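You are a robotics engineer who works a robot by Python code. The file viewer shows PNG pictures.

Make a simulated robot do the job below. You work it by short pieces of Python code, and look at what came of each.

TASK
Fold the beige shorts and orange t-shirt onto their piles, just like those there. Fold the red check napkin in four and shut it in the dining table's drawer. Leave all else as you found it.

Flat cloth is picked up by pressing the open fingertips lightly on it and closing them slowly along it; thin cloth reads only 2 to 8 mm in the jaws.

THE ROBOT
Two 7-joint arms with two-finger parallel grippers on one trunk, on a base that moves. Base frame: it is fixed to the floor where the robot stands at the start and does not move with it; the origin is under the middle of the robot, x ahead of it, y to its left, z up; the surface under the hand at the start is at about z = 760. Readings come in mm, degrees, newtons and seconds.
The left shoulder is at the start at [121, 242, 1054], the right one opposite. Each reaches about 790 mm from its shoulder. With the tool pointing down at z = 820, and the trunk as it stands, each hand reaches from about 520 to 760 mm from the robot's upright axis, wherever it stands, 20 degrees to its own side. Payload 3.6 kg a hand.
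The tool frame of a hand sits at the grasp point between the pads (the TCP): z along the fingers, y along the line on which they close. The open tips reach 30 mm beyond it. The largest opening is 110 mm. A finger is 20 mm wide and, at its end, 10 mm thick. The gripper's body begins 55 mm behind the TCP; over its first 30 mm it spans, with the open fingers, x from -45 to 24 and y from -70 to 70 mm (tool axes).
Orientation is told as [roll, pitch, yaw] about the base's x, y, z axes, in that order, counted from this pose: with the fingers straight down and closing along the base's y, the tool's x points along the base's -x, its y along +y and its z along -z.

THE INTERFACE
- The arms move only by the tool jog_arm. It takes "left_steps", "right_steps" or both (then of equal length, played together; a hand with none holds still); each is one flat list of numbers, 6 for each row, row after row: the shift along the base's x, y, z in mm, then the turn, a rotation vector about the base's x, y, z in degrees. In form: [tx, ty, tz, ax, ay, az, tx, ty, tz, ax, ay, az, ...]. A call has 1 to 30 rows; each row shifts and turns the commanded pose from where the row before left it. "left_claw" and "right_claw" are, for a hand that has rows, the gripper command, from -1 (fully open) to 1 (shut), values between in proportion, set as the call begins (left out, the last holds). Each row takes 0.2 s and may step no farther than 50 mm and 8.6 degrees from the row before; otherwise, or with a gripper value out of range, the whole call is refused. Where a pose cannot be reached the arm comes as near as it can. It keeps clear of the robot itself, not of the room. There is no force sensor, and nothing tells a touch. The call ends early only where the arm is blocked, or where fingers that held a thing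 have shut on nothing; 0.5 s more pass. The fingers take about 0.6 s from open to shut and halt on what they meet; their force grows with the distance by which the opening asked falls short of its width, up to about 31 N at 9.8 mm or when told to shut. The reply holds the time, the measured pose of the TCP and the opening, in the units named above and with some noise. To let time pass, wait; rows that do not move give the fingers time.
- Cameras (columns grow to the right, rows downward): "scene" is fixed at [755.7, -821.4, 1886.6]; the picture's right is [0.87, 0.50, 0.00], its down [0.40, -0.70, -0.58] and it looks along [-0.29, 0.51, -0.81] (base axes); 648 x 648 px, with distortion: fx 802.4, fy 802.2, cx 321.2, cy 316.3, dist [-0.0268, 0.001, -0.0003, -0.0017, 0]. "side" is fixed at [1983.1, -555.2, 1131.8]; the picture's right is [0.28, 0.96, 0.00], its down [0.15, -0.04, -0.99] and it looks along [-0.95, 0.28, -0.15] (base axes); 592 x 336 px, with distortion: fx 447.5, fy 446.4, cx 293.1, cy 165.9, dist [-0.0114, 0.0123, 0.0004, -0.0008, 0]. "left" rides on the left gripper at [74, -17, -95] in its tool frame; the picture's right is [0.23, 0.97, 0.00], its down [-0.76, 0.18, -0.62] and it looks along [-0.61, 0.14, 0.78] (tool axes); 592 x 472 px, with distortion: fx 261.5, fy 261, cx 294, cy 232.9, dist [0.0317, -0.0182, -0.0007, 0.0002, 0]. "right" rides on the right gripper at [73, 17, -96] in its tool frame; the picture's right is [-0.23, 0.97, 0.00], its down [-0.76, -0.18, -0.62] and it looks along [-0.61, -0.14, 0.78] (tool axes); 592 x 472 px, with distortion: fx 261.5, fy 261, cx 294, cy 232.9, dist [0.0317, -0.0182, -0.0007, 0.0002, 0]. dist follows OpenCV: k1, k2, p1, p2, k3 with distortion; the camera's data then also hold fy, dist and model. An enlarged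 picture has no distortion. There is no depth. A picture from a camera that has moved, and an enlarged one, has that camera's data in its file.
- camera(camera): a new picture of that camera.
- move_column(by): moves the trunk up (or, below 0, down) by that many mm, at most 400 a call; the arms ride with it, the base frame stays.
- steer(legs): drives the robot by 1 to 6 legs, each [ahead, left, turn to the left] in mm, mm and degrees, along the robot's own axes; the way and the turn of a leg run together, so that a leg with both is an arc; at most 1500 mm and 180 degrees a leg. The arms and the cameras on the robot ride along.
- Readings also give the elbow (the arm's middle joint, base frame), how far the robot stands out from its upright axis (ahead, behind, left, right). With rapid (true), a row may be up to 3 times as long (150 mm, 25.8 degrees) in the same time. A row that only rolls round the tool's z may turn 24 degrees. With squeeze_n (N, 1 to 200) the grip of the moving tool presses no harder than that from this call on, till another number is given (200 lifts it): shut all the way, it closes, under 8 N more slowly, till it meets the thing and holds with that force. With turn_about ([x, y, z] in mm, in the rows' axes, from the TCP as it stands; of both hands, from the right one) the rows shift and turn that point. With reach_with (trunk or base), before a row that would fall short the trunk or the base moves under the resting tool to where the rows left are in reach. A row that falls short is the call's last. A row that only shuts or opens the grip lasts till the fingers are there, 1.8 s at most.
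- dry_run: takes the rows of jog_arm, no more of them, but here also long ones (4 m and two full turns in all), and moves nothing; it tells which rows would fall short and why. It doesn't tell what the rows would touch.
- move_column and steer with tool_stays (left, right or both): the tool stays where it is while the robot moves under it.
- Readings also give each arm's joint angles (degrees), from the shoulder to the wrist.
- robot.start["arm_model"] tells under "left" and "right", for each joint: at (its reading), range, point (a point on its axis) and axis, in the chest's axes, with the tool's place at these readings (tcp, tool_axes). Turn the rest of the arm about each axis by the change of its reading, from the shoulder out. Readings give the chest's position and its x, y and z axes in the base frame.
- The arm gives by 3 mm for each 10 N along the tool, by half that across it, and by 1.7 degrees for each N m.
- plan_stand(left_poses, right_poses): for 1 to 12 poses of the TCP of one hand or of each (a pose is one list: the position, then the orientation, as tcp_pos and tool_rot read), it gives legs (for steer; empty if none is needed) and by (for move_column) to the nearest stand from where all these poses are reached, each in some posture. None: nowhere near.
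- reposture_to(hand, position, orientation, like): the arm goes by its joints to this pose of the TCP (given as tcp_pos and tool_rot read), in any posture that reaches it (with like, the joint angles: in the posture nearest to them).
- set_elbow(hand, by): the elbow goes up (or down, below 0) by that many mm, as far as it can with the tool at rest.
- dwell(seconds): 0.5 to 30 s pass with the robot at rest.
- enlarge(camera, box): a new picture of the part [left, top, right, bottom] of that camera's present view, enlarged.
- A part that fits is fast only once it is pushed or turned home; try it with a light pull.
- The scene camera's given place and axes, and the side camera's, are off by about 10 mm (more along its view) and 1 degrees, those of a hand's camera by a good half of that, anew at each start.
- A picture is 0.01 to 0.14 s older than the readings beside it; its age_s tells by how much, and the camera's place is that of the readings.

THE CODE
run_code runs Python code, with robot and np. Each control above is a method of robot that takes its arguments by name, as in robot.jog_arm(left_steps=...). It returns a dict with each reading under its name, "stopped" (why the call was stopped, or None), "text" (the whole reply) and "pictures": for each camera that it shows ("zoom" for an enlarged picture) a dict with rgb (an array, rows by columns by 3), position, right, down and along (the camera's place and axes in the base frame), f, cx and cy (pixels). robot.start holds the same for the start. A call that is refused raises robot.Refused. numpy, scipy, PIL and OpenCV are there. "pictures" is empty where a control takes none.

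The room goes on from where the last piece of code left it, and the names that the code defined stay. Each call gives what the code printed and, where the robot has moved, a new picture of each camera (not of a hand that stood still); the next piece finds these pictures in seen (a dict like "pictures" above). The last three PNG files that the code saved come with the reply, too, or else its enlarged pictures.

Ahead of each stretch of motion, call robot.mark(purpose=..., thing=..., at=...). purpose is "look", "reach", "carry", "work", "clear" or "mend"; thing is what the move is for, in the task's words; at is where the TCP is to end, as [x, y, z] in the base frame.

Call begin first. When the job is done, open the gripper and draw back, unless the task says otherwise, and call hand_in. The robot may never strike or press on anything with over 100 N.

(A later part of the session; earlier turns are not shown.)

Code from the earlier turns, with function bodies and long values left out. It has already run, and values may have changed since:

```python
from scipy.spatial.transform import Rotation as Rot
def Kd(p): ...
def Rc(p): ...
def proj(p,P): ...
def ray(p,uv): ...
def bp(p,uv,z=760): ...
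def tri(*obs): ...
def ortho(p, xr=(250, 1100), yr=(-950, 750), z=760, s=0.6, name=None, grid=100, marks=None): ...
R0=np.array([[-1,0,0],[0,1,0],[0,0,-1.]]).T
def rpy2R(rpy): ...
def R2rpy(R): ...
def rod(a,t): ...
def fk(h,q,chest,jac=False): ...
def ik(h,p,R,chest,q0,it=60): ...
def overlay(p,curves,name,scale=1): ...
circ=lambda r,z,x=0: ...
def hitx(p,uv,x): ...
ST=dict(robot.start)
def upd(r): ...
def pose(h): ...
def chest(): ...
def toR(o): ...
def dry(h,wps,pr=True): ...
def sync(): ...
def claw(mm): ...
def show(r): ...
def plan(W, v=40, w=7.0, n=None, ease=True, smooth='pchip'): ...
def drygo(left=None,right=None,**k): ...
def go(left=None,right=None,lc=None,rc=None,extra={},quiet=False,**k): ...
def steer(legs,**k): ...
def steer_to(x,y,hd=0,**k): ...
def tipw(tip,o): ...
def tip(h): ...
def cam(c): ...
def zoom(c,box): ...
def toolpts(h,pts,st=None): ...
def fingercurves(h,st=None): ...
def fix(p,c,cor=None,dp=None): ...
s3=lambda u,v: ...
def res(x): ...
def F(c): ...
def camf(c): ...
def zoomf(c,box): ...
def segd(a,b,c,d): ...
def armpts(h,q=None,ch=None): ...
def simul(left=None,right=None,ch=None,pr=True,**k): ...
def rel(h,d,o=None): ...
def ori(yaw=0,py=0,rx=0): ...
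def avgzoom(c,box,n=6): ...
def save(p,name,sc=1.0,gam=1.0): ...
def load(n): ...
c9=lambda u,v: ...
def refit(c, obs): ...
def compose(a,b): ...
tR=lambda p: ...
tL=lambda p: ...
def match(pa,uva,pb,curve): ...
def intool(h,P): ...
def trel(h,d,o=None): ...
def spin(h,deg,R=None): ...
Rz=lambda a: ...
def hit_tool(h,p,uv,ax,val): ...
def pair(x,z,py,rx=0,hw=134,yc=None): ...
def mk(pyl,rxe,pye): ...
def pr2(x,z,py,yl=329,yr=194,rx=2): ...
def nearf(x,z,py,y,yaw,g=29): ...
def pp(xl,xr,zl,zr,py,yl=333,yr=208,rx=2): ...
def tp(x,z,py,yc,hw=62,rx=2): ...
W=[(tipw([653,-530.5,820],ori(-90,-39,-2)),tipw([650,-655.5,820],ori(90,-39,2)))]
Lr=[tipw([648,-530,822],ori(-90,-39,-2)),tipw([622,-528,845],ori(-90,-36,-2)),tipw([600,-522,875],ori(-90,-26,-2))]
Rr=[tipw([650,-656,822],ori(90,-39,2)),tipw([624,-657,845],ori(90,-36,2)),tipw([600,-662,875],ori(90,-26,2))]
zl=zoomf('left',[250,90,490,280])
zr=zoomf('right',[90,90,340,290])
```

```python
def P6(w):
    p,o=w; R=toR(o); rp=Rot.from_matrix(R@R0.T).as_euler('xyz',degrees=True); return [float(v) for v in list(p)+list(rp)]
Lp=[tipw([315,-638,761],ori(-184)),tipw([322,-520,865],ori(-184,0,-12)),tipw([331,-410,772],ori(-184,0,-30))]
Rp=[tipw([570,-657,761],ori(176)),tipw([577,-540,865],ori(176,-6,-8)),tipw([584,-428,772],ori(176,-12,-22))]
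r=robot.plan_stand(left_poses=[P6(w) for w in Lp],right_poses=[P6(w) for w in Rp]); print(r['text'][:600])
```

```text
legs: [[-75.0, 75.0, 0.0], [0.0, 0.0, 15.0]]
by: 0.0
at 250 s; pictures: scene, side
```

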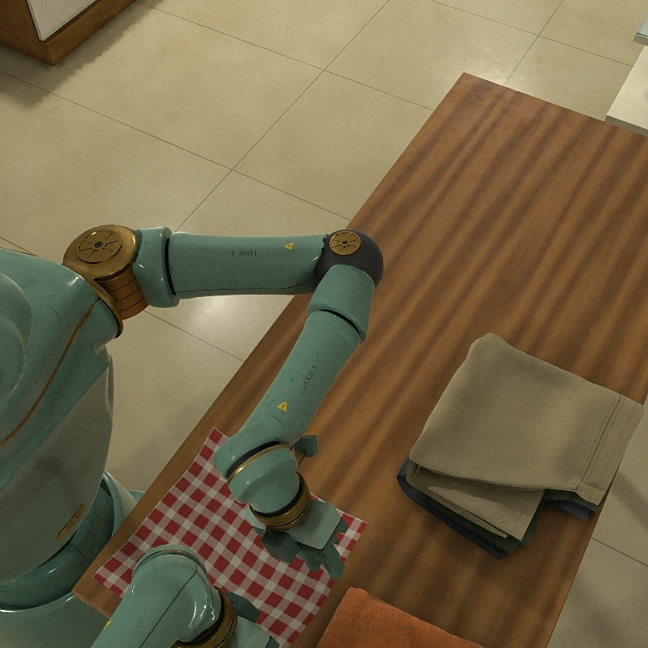

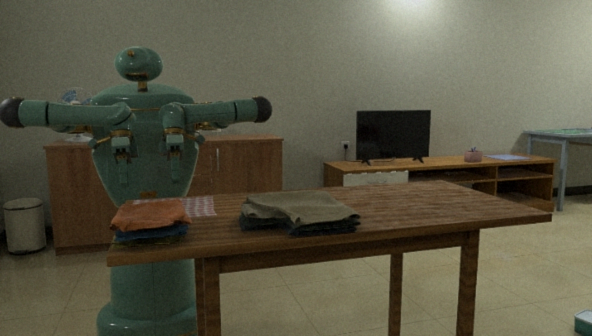

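```python
def asif(wps,b):
    bx,by,bh=ST['robot x, y, heading']; Rr=Rot.from_euler('z',bh-b[2],degrees=True).as_matrix()
    return [(Rr@(np.array(p,float)-[b[0],b[1],0])+[bx,by,0],Rr@toR(o)) for p,o in wps]
def fold1():
    L=[tipw([400,-590,850],ori(-140,-8)),tipw([315,-638,800],ori(-184)),tipw([315,-638,761],ori(-184)),tipw([319,-585,845],ori(-184,0,-4)),tipw([323,-520,866],ori(-184,0,-12)),tipw([331,-410,772],ori(-184,0,-28))]
    R=[tipw([585,-655,860],ori(135,-10)),tipw([570,-657,800],ori(176)),tipw([570,-657,761],ori(176)),tipw([573,-604,845],ori(176,-2,-3)),tipw([577,-540,866],ori(176,-6,-8)),tipw([584,-428,772],ori(176,-12,-20))]
    return L,R
for b in [(-20,-510,0),(-20,-490,0),(0,-500,0),(-20,-520,8)]:
    L,R=fold1(); L=asif(L,b);R=asif(R,b); print(b)
    o=simul(L,R,pr=False); print(min(a for a,_ in o),max(max(e) for _,e in o)); drygo(L,R)
```

```text
(-20, -510, 0)
133 29
dry 26 rows: right hand would fall short: row 26 (row 26: joint 2 at its end (1 is at the shoulder); short by 22.0 mm and 1.0 degrees; no clear posture reaches the last pose from here; it does with the base 0.0 mm ahead and 100.0 to the left and the trunk moved by -150.0; with reach_with the robot looks for a place from which the rows are in reach)
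(-20, -490, 0)
133 6
dry 26 rows: every row is in reach
(0, -500, 0)
133 36
dry 26 rows: left hand would fall short: row 24, 25, 26 (row 24: joint 4 at its end (1 is at the shoulder); short by 25.0 mm and 3.0 degrees; the last pose is in reach with the trunk moved by 50.0 mm; with reach_with the robot looks for a place from which the rows are in reach)
(-20, -520, 8)
138 0
dry 27 rows: every row is in reach
at 250 s; pictures: scene, side
```

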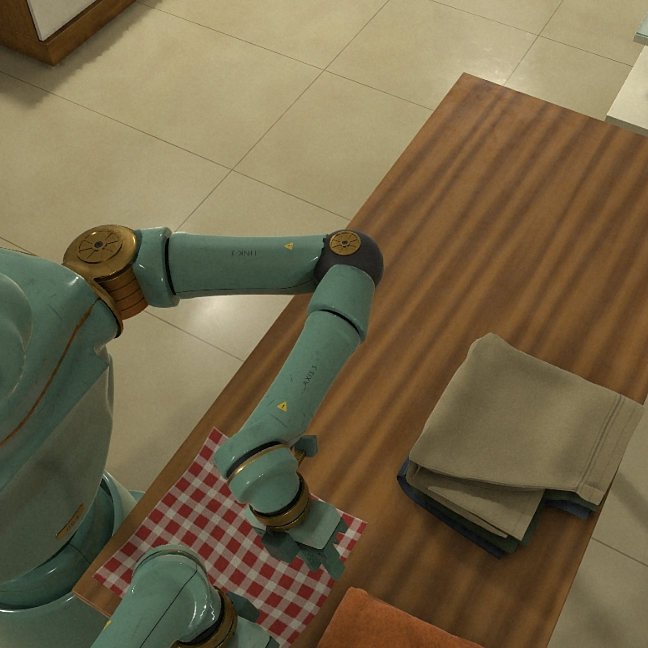

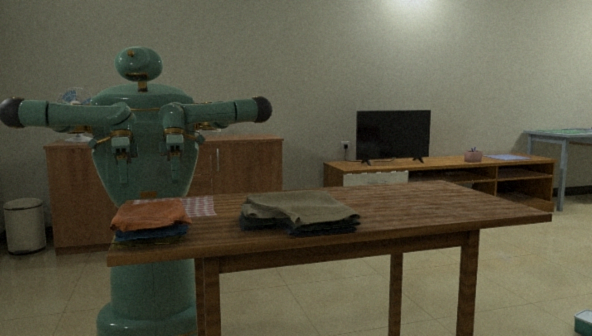

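```python
def fold2(L,R):
    L=L+[tipw([331,-395,810],ori(-184,0,-26)),tipw([345,-390,810],ori(-94,0,-2)),tipw([338,-393,762],ori(-94,0,-2)),tipw([380,-396,845],ori(-94,0,-2)),tipw([450,-401,865],ori(-94,6,-2)),tipw([562,-409,775],ori(-94,16,-2))]
    R=R+[tipw([584,-420,820],ori(176,-12,-20)),tipw([345,-520,810],ori(86,0,2)),tipw([330,-513,762],ori(86,0,2)),tipw([372,-516,845],ori(86,0,2)),tipw([442,-521,865],ori(86,6,2)),tipw([554,-529,775],ori(86,16,2))]
    return L,R
for b in [(-25,-485,0),(-25,-495,3),(-30,-500,5)]:
    L,R=fold2(*fold1()); L=asif(L,b);R=asif(R,b); print(b)
    o=simul(L,R,pr=False); print(min(a for a,_ in o),max(max(e) for _,e in o)); drygo(L,R)
```

```text
(-25, -485, 0)
122 15
dry 51 rows: left hand would fall short: row 14, 15, 16 (row 14: joint 4 at its end (1 is at the shoulder); short by 4.0 mm and 3.0 degrees; another posture of the arm reaches the last pose; with reach_with the robot looks for a place from which the rows are in reach)
(-25, -495, 3)
122 2
dry 51 rows: every row is in reach
(-30, -500, 5)
122 0
dry 52 rows: every row is in reach
at 250 s; pictures: scene, side
```

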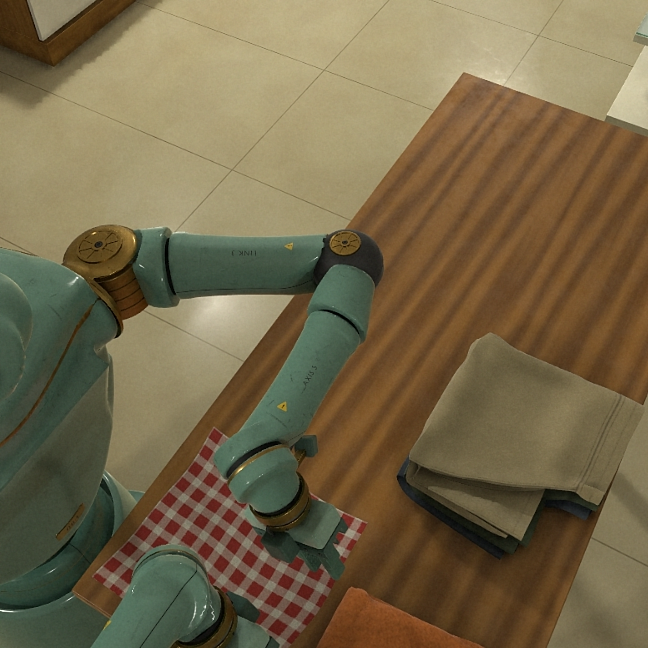

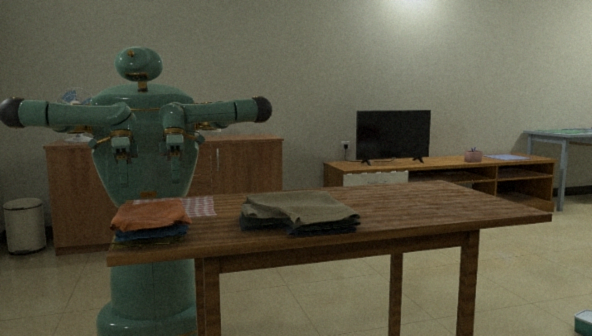

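```python
robot.mark(purpose='reach',thing='red check napkin: right corners',at=[315,-638,830])
steer_to(-30,-500,5)
L=[tipw([390,-520,860],ori(-135,-10)),tipw([316,-637,803],ori(-184))]
R=[tipw([555,-610,862],ori(135,-10)),tipw([569,-656,803],ori(178))]
simul(L,R)
if drygo(L,R): go(L,R,lc=28,rc=28)
pl=camf('left'); pr=camf('right')
ortho(pl,xr=(270,400),yr=(-700,-570),s=5,name='l.png',grid=10,z=761)
ortho(pr,xr=(510,640),yr=(-710,-580),s=5,name='r.png',grid=10,z=761)
```

```text
stopped: None | t 251.5 | base [-32.1, -501.1, 4.9] | chest [68.0, -496.8, 1059.2]
  left [477.7, -371.1, 903.1] [26.2, -1.7, -85.8] gap 23.9 err [0. 0. 0.] q [114, 32, -94, 121, 101, -102, 32]
  right [490.5, -512.7, 903.3] [-25.9, -1.9, 96.2] gap 24.2 err [0. 0. 0.] q [114, 25, -94, 116, -142, 102, 150]
[(141, [0, 0]), (142, [0, 0]), (145, [0, 0]), (151, [0, 0]), (158, [0, 0]), (167, [0, 0]), (176, [0, 0]), (185, [0, 0]), (194, [0, 0]), (203, [0, 0]), (209, [0, 0]), (213, [0, 0]), (214, [0, 0]), (209, [0, 0]), (194, [0, 0]), (186, [0, 0])] [  97.  -18.  -89.   92.  120. -115.  -41.] [ 115.   36. -108.   89. -110.   92.   31.] elbows [ 360. -351. 1008.] [ 387. -873. 1085.]
dry 16 rows: every row is in reach
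stopped: None | t 255.9 | base [-31.8, -501.4, 4.9] | chest [69.0, -497.6, 1058.7]
  left [317.2, -636.8, 832.4] [0.2, -0.1, 176.2] gap 28.0 err [ 1.2  0.2 -0.6] q [98, -17, -90, 93, 120, -114, -41]
  right [569.7, -655.9, 832.6] [-0.2, -0.3, 178.1] gap 28.1 err [ 0.7  0.1 -0.4] q [114, 36, -107, 89, -111, 93, 30]
at 256 s; pictures: scene, right, left, side, l.png, r.png
```

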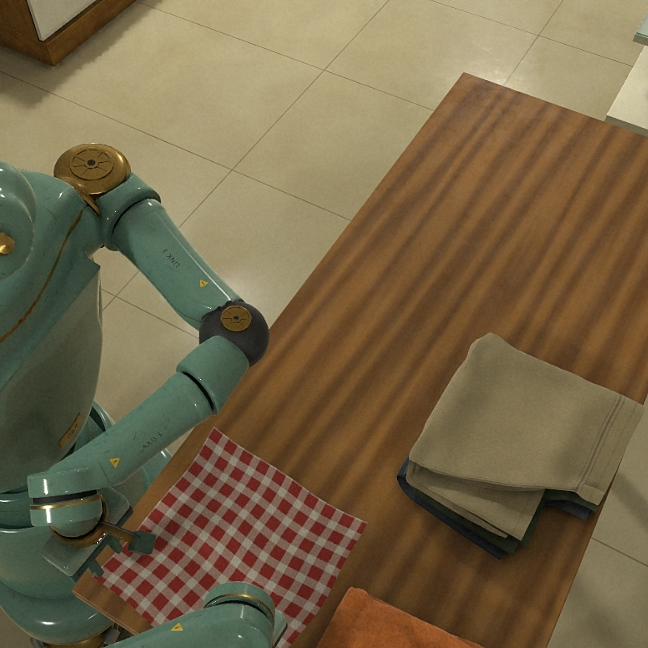

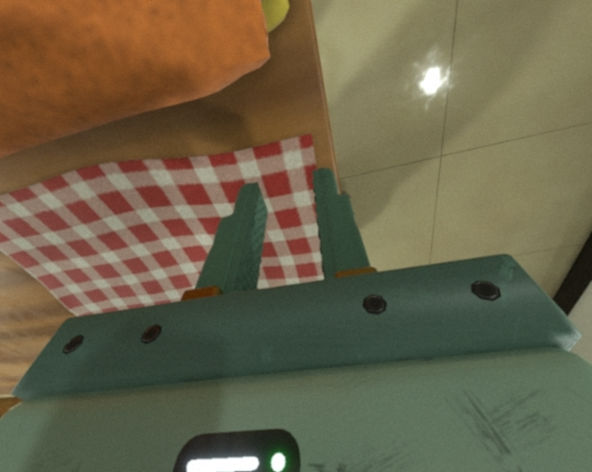

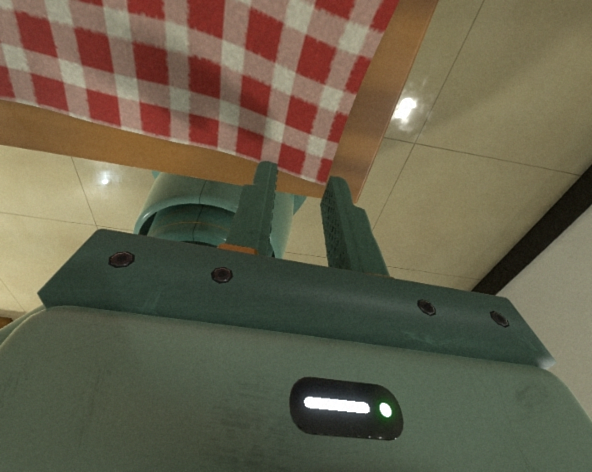

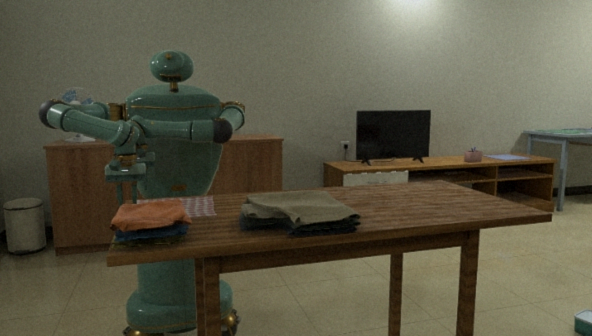

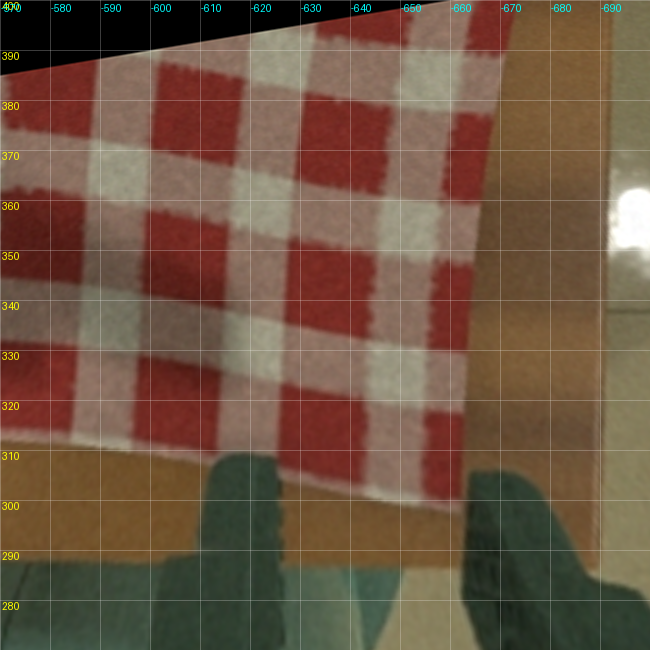

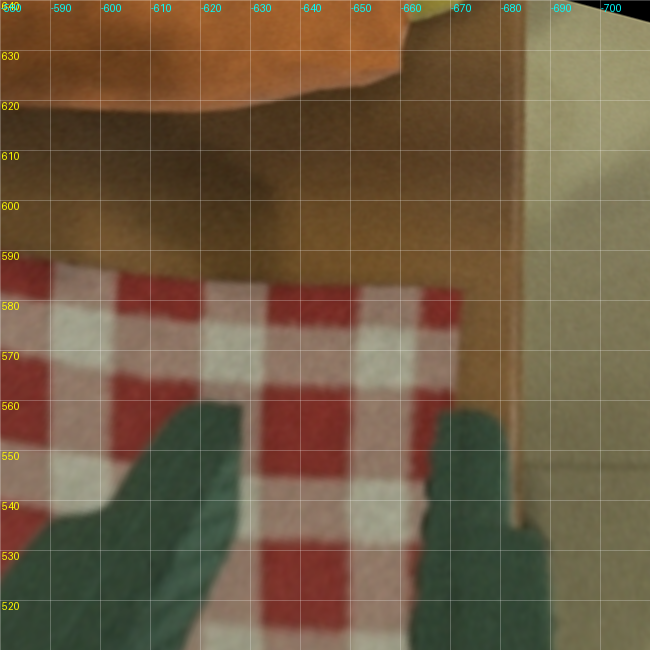

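```python
L=[tipw([316,-644,775],ori(-184)),tipw([316,-644,759.5],ori(-184))]
R=[tipw([568,-653,775],ori(178)),tipw([568,-653,760],ori(178))]
if drygo(L,R,v=22): go(L,R,v=22)
print(tip('left'),tip('right'))
save(zoomf('left',[190,100,410,270]),'l.png',1); save(zoomf('right',[180,100,400,270]),'r.png',1)
```

```text
dry 4 rows: every row is in reach
stopped: None | t 257.0 | base [-31.8, -501.4, 4.9] | chest [67.0, -497.0, 1059.8]
  left [316.0, -643.9, 792.8] [0.3, 0.0, 176.3] gap 28.0 err [0.  0.1 3.3] q [91, -18, -92, 89, 112, -113, -44]
  right [568.2, -652.3, 794.9] [-0.2, 0.0, 178.0] gap 28.1 err [0.2 0.7 4.9] q [110, 35, -108, 88, -112, 88, 32]
[ 315.98986334 -644.0567515   762.80041123] [ 568.20365466 -652.19534425  764.90018277]
at 257 s; pictures: scene, right, left, side, l.png, r.png
```

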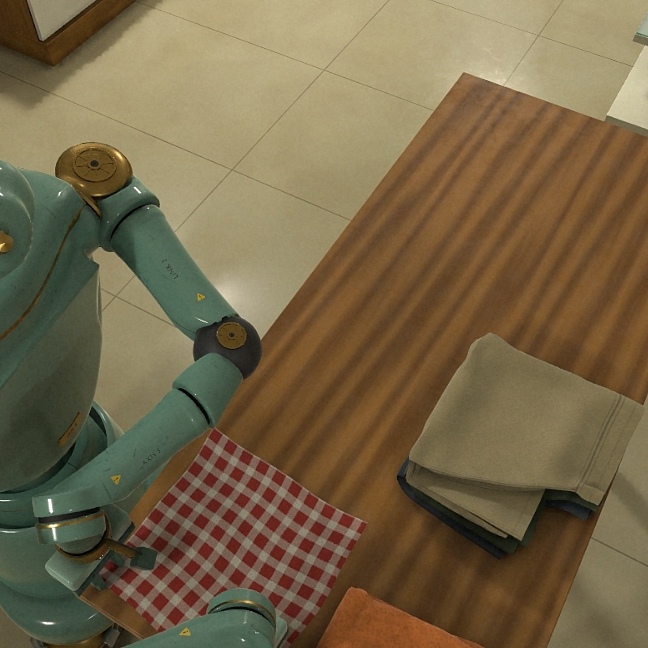

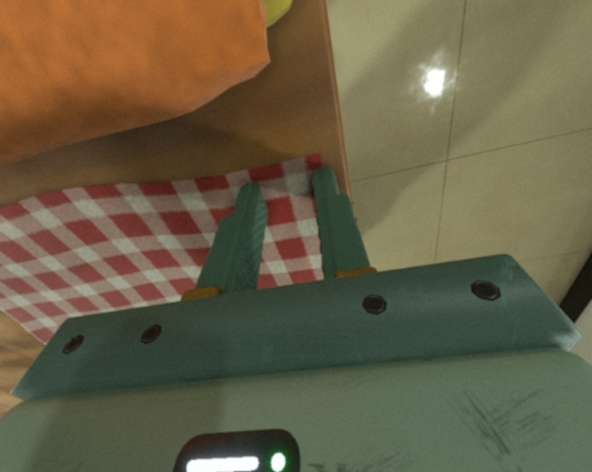

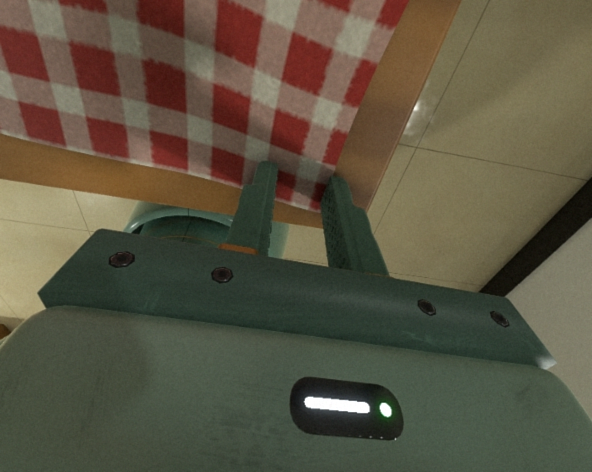

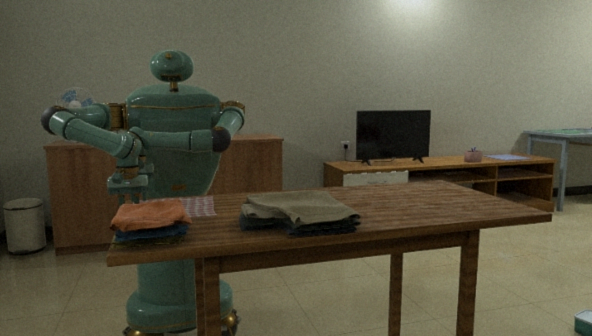

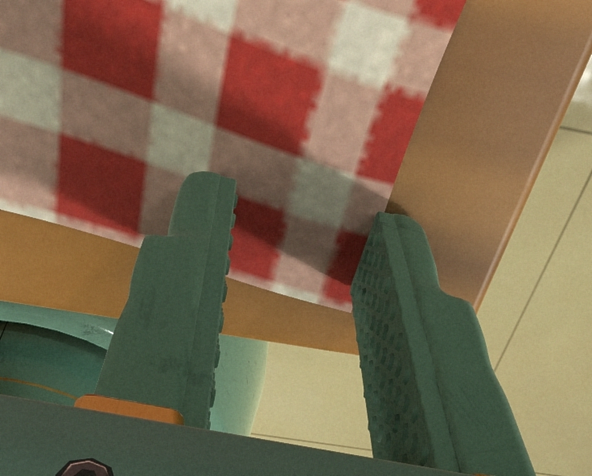

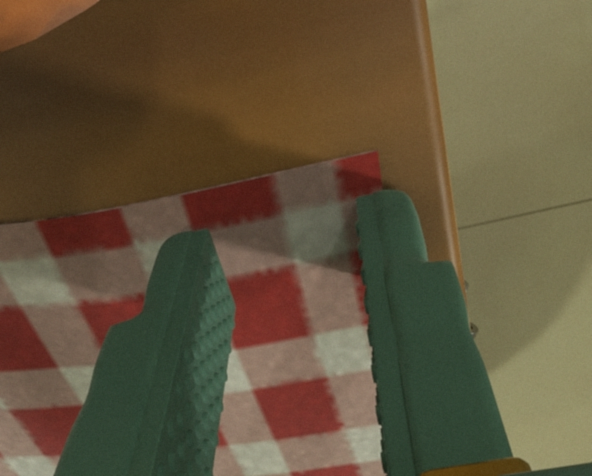

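```python
go([rel('left',[0,1,0.5]),rel('left',[0.5,8,0.5])],[rel('right',[0,1,2]),rel('right',[0.3,8,2])],lc=0,rc=0,n=5,ease=False,extra=dict(squeeze_n=14))
print(tip('left'),tip('right'))
save(zoomf('left',[190,100,410,270]),'l.png',1); save(zoomf('right',[180,100,400,270]),'r.png',1)
ortho(zoomf('scene',[60,380,420,648]),xr=(270,650),yr=(-720,-330),s=2,name='o1.png',grid=20,z=762)
```

```text
stopped: None | t 258.5 | base [-31.8, -501.4, 4.9] | chest [67.8, -497.3, 1059.3]
  left [316.2, -637.1, 792.7] [0.2, 0.0, 176.2] gap 0.0 err [-0.3 -1.1  2.7] q [92, -17, -92, 91, 113, -113, -44]
  right [568.0, -644.7, 794.9] [-0.1, 0.1, 178.0] gap 2.9 err [-0.3  0.3  2.9] q [110, 34, -107, 87, -113, 89, 34]
[ 316.19305983 -637.20448931  762.70018277] [ 568.05415521 -644.64949937  764.90009139]
at 259 s; pictures: scene, right, left, side, l.png, r.png, o1.png
```

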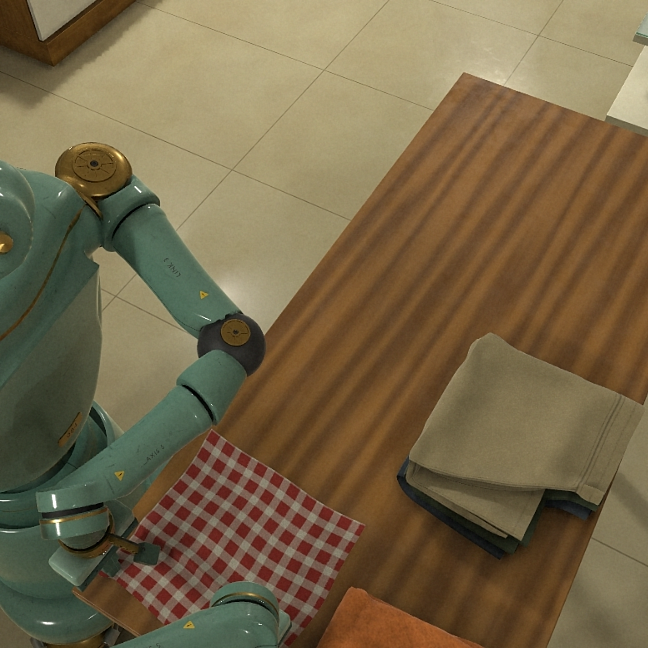

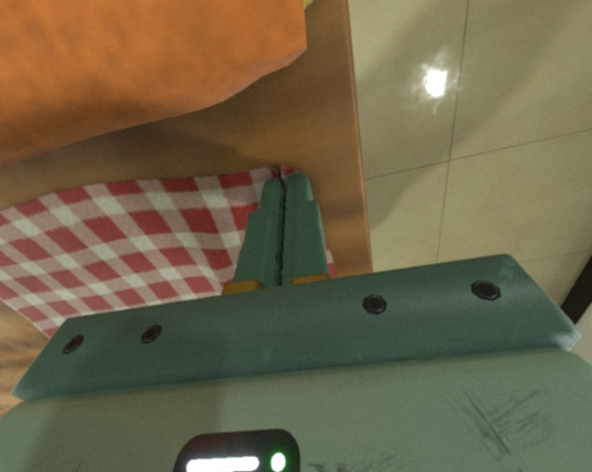

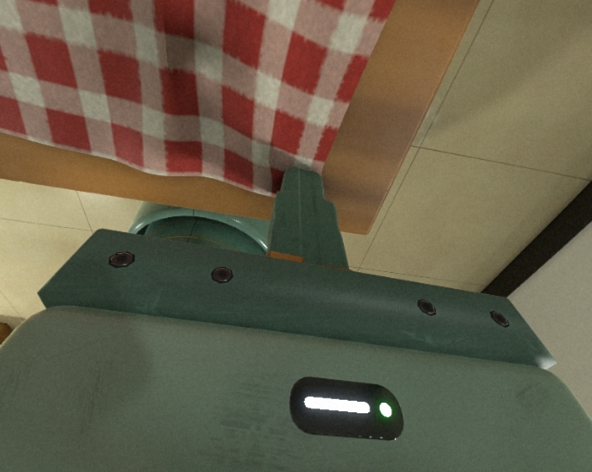

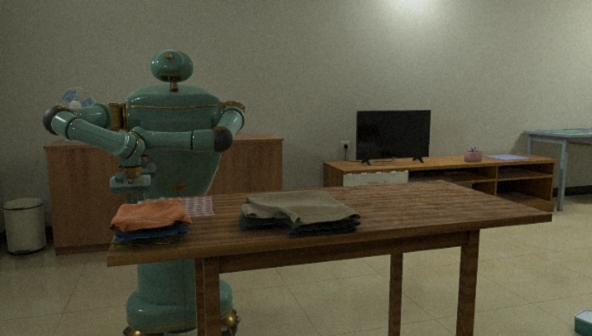

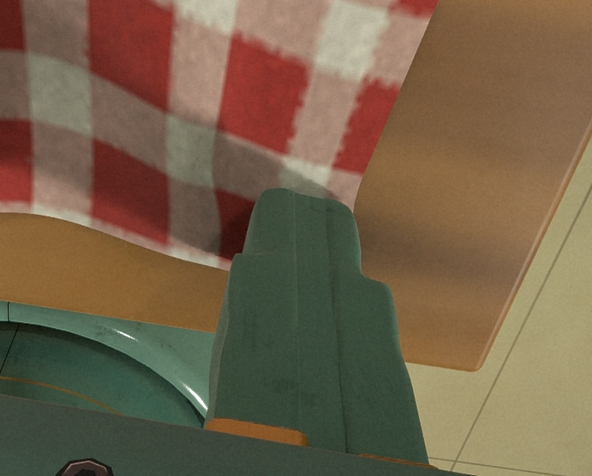

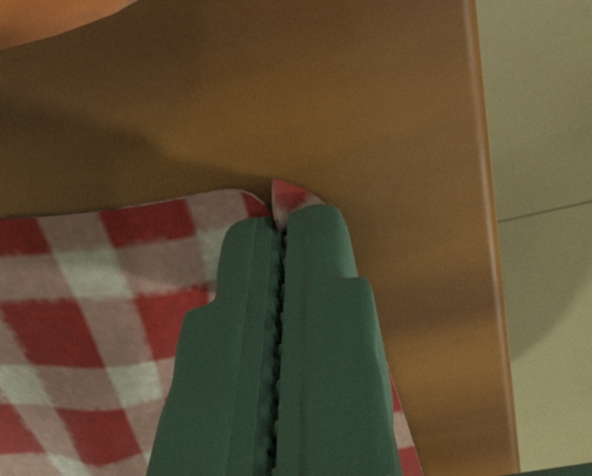

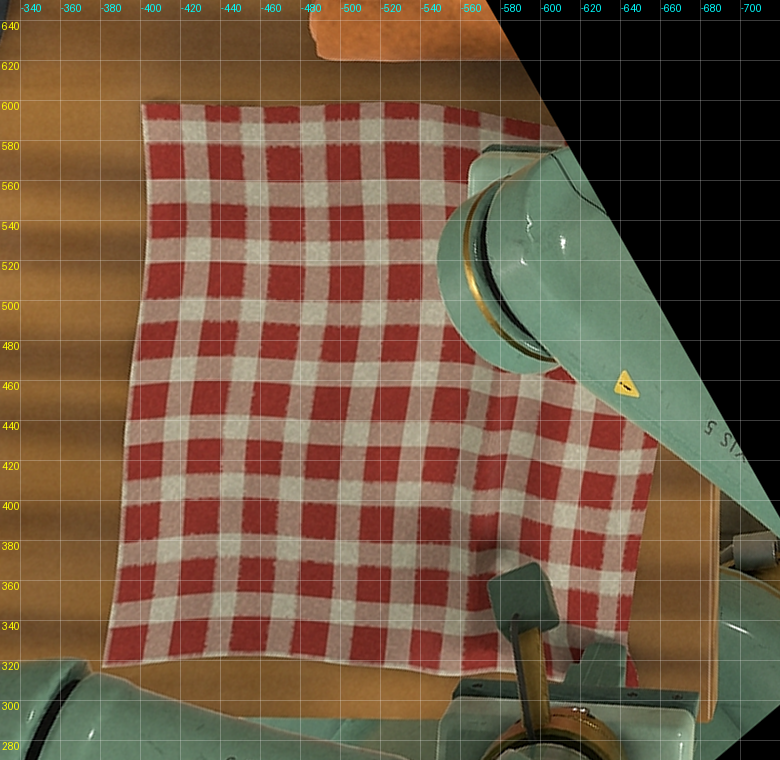

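```python
robot.mark(purpose='mend',thing='red check napkin: near right corner',at=[319,-628,788])
go([tipw([316,-636,769],ori(-184,0,0))],None,n=1,ease=False,quiet=True)
go([tipw([319,-628,769],ori(-184,0,-0.7))],None,lc=34,n=2,ease=False,quiet=True)
pl=camf('left'); ortho(pl,xr=(270,400),yr=(-700,-570),s=5,name='l.png',grid=10,z=762.5)
print(ST['left_tool_rot'],tip('left'))
```

```text
[1.0, 0.0, 176.2] [ 319.36530083 -627.7224211   768.70456915]
at 260 s; pictures: scene, left, side, l.png
```

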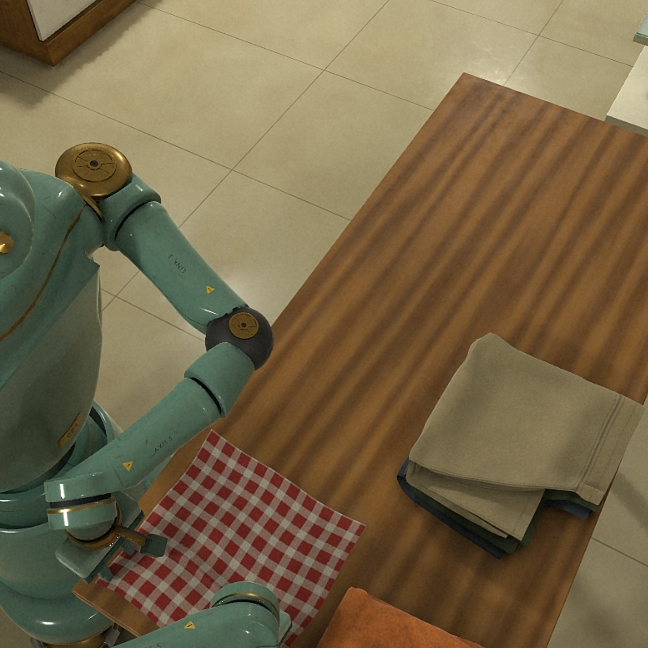

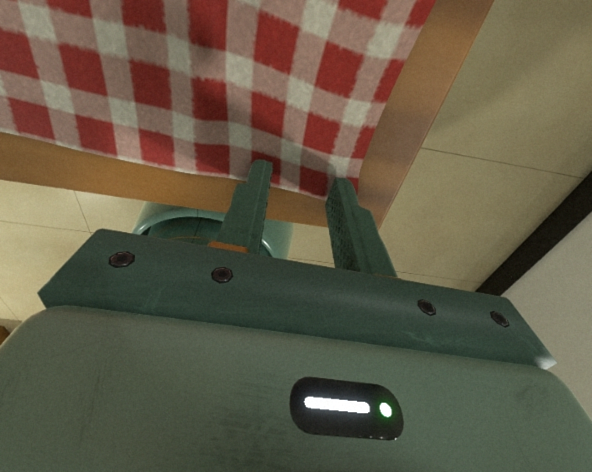

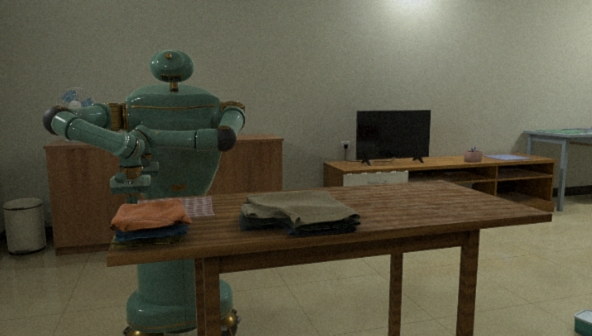

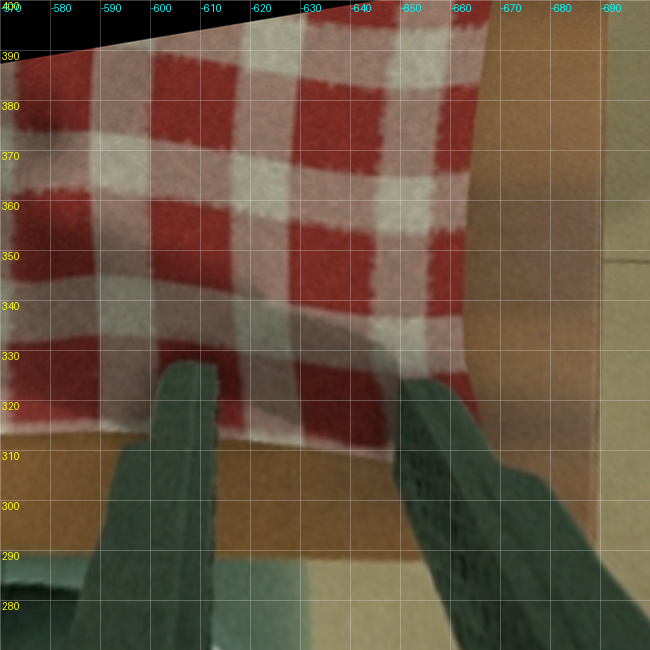

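```python
go([tipw([322,-638,767],ori(-184,0,-0.4)),tipw([322,-638,758],ori(-184,0,-0.4))],None,lc=38,n=3,ease=False)
go([rel('left',[0,1,0]),rel('left',[0.5,9,0])],None,lc=0,n=6,ease=False,extra=dict(squeeze_n=14))
print(tip('left'))
save(zoomf('left',[190,100,410,270]),'l.png',1)
ortho(zoomf('scene',[60,380,420,648]),xr=(270,650),yr=(-720,-330),s=2,name='o1.png',grid=20,z=762)
```

```text
stopped: None | t 261.2 | base [-31.8, -501.4, 4.9] | chest [67.6, -497.1, 1059.5]
  left [321.7, -638.3, 792.9] [0.4, -0.2, 176.1] gap 38.1 err [-0.3 -0.5  4.9] q [92, -17, -92, 90, 112, -112, -45]
  right [568.1, -644.3, 794.9] [-0.2, 0.1, 178.0] gap 1.7 err [-0.2  0.7  2.9] q [110, 34, -107, 87, -113, 88, 34]
stopped: None | t 262.8 | base [-31.8, -501.4, 4.9] | chest [67.7, -497.4, 1059.3]
  left [322.0, -630.2, 792.7] [0.5, -0.1, 176.2] gap 6.2 err [-0.5 -1.4  4.7] q [92, -15, -92, 92, 112, -112, -45]
  right [568.2, -644.3, 794.9] [-0.2, 0.1, 178.0] gap 1.7 err [-0.1  0.7  2.9] q [110, 34, -107, 87, -113, 88, 34]
[ 321.93040701 -630.45775054  762.701188  ]
at 263 s; pictures: scene, left, side, l.png, o1.png
```

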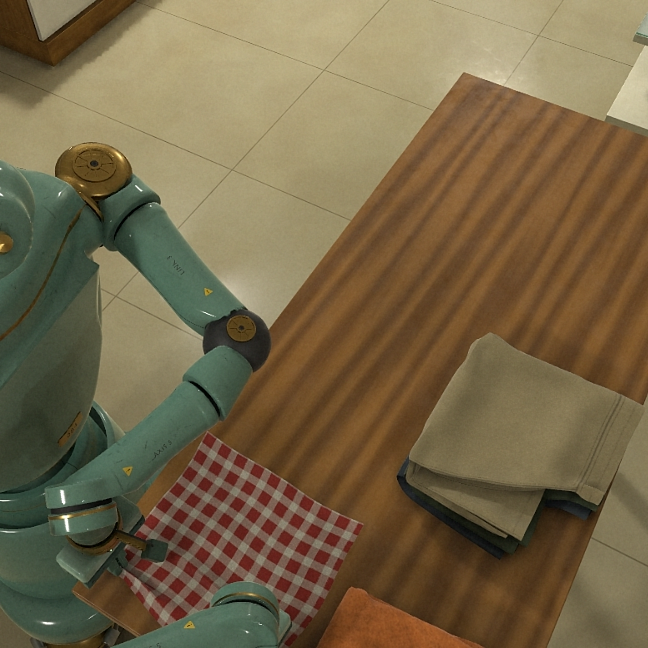

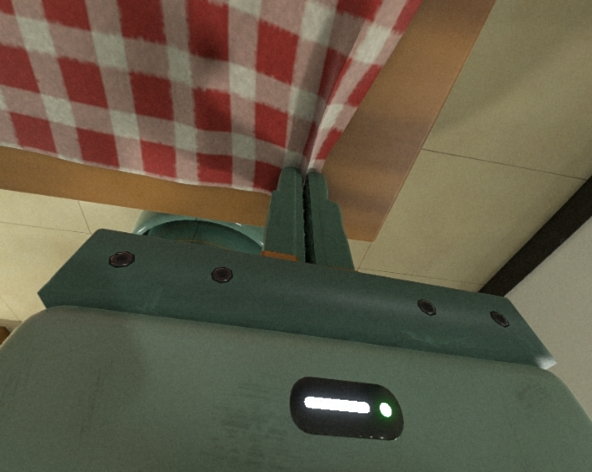

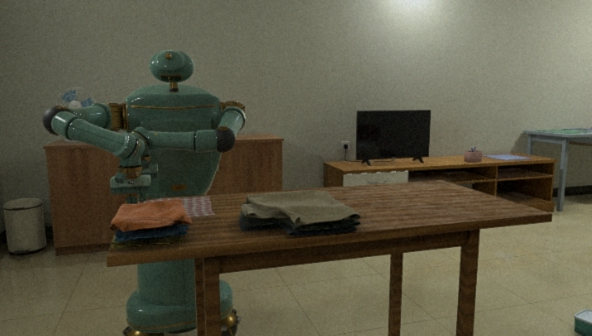

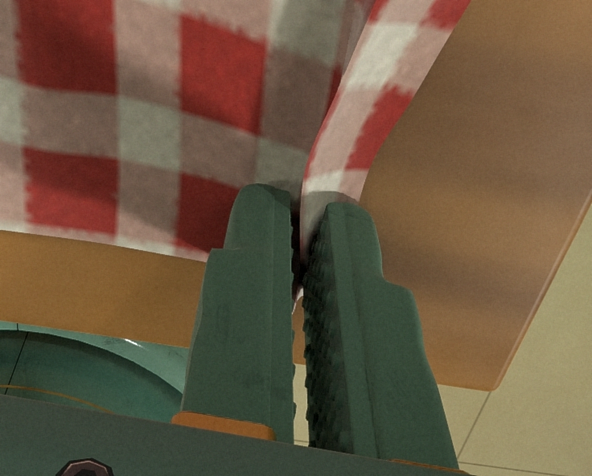

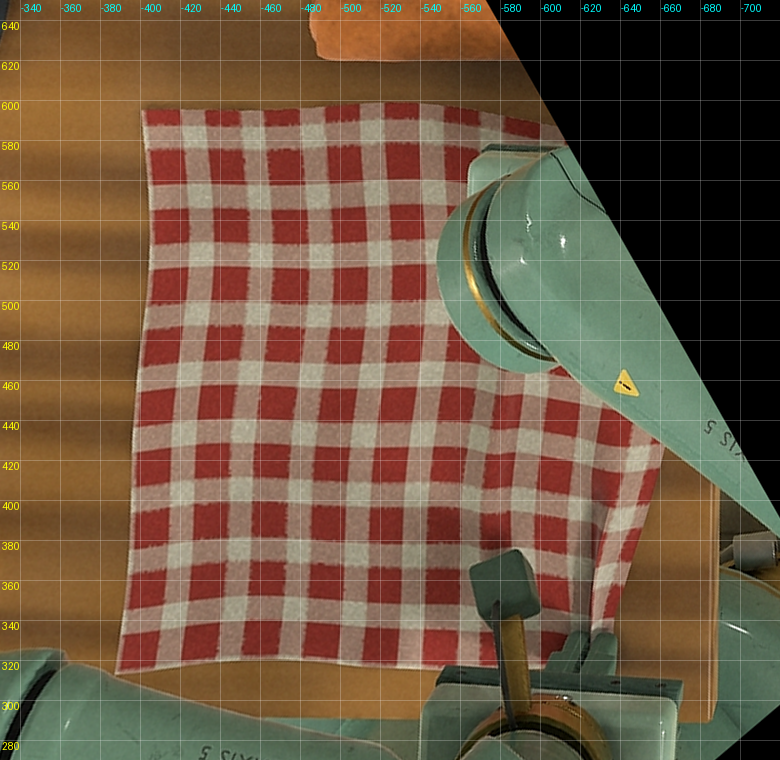

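```python
Ln=[(322,-624,792,0),(323,-597,834,-3),(324,-540,856,-10),(325,-485,818,-20),(325,-442,776,-28)]
Rn=[(569,-638,797,0,0),(572,-607,843,-2,-2),(577,-545,866,-8,-6),(580,-484,823,-15,-9),(581,-435,778,-22,-12)]
L=[tipw([x,y,z],ori(-184,0,rx)) for x,y,z,rx in Ln]; R=[tipw([x,y,z],ori(177,py,rx)) for x,y,z,rx,py in Rn]
simul(L,R,v=25)
if drygo(L,R,v=25):
    robot.mark(purpose='work',thing='red check napkin: fold in half',at=[325,-428,802])
    go(L[:3],R[:3],lc=0,rc=0,v=22,extra=dict(squeeze_n=200))
ortho(zoomf('scene',[60,380,420,648]),xr=(270,650),yr=(-720,-330),s=2,name='o1.png',grid=20,z=762)
save(zoomf('side',[100,130,240,230]),'s.png',1.5)
```

```text
[(200, [0, 0]), (196, [0, 0]), (201, [0, 0]), (207, [0, 0]), (208, [0, 0]), (208, [0, 0]), (207, [0, 0]), (207, [0, 0]), (207, [0, 0]), (206, [0, 0]), (203, [0, 0]), (198, [0, 0]), (191, [0, 0]), (186, [0, 0])] [ 65.  38. -66. 135.  98. -97. -73.] [ 109.  -20. -119.   41. -120.  106.   36.] elbows [257. -69. 890.] [ 380. -584. 1051.]
dry 14 rows: every row is in reach
stopped: None | t 265.4 | base [-31.8, -501.4, 4.9] | chest [68.4, -497.8, 1059.7]
  left [324.1, -534.9, 885.3] [10.0, 0.5, 176.2] gap 2.0 err [ 0.1 -0.1 -0.2] q [99, 6, -80, 118, 121, -112, -41]
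  right [573.5, -541.5, 895.6] [7.6, 6.4, 177.1] gap 1.4 err [-0.4 -0.7  0.1] q [121, 15, -107, 80, -114, 102, 38]
at 266 s; pictures: scene, right, left, side, o1.png, s.png
```

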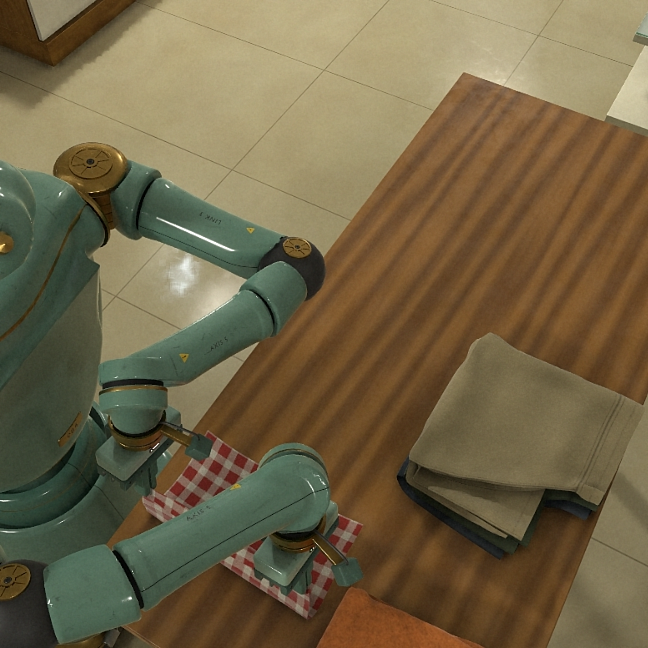

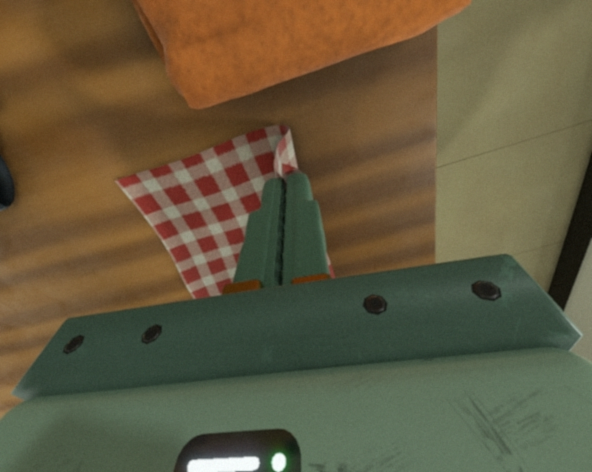

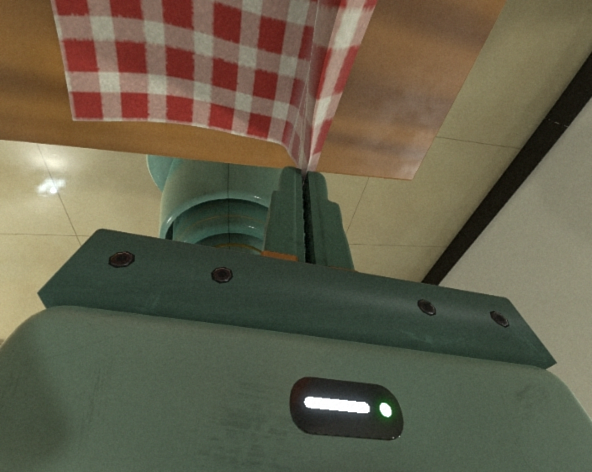

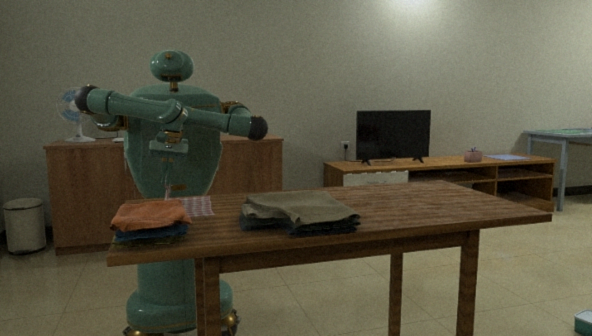

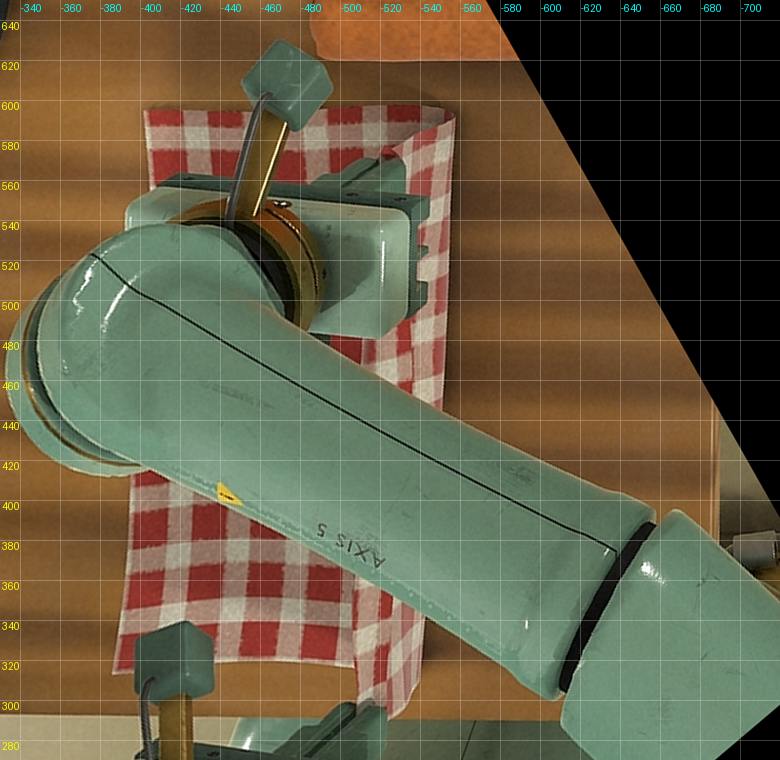

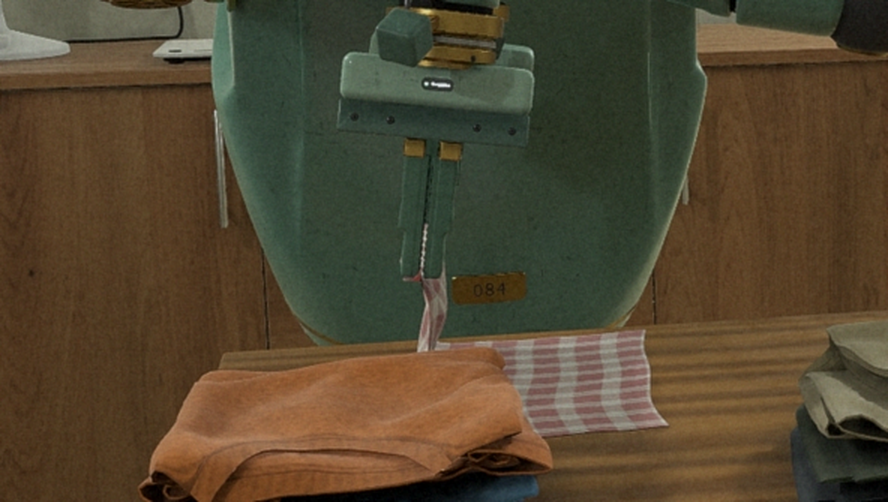

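```python
go(L[3:],R[3:],v=22)
pl=camf('left'); pr=camf('right')
ortho(zoomf('scene',[60,380,420,648]),xr=(270,650),yr=(-720,-330),s=2,name='o1.png',grid=20,z=763)
save(pl,'l.png',1.5); save(pr,'r.png',1.5)
```

```text
stopped: None | t 267.8 | base [-31.8, -501.4, 4.9] | chest [68.4, -497.5, 1059.5]
  left [325.9, -426.8, 802.3] [27.9, 2.1, 176.5] gap 2.0 err [ 0.9  1.1 -0.2] q [65, 38, -66, 135, 98, -97, -73]
  right [574.6, -423.0, 804.7] [21.2, 13.3, 177.3] gap 1.4 err [-0.6  0.8 -0.5] q [109, -19, -118, 42, -120, 106, 37]
at 268 s; pictures: scene, right, left, side, o1.png, l.png, r.png
```

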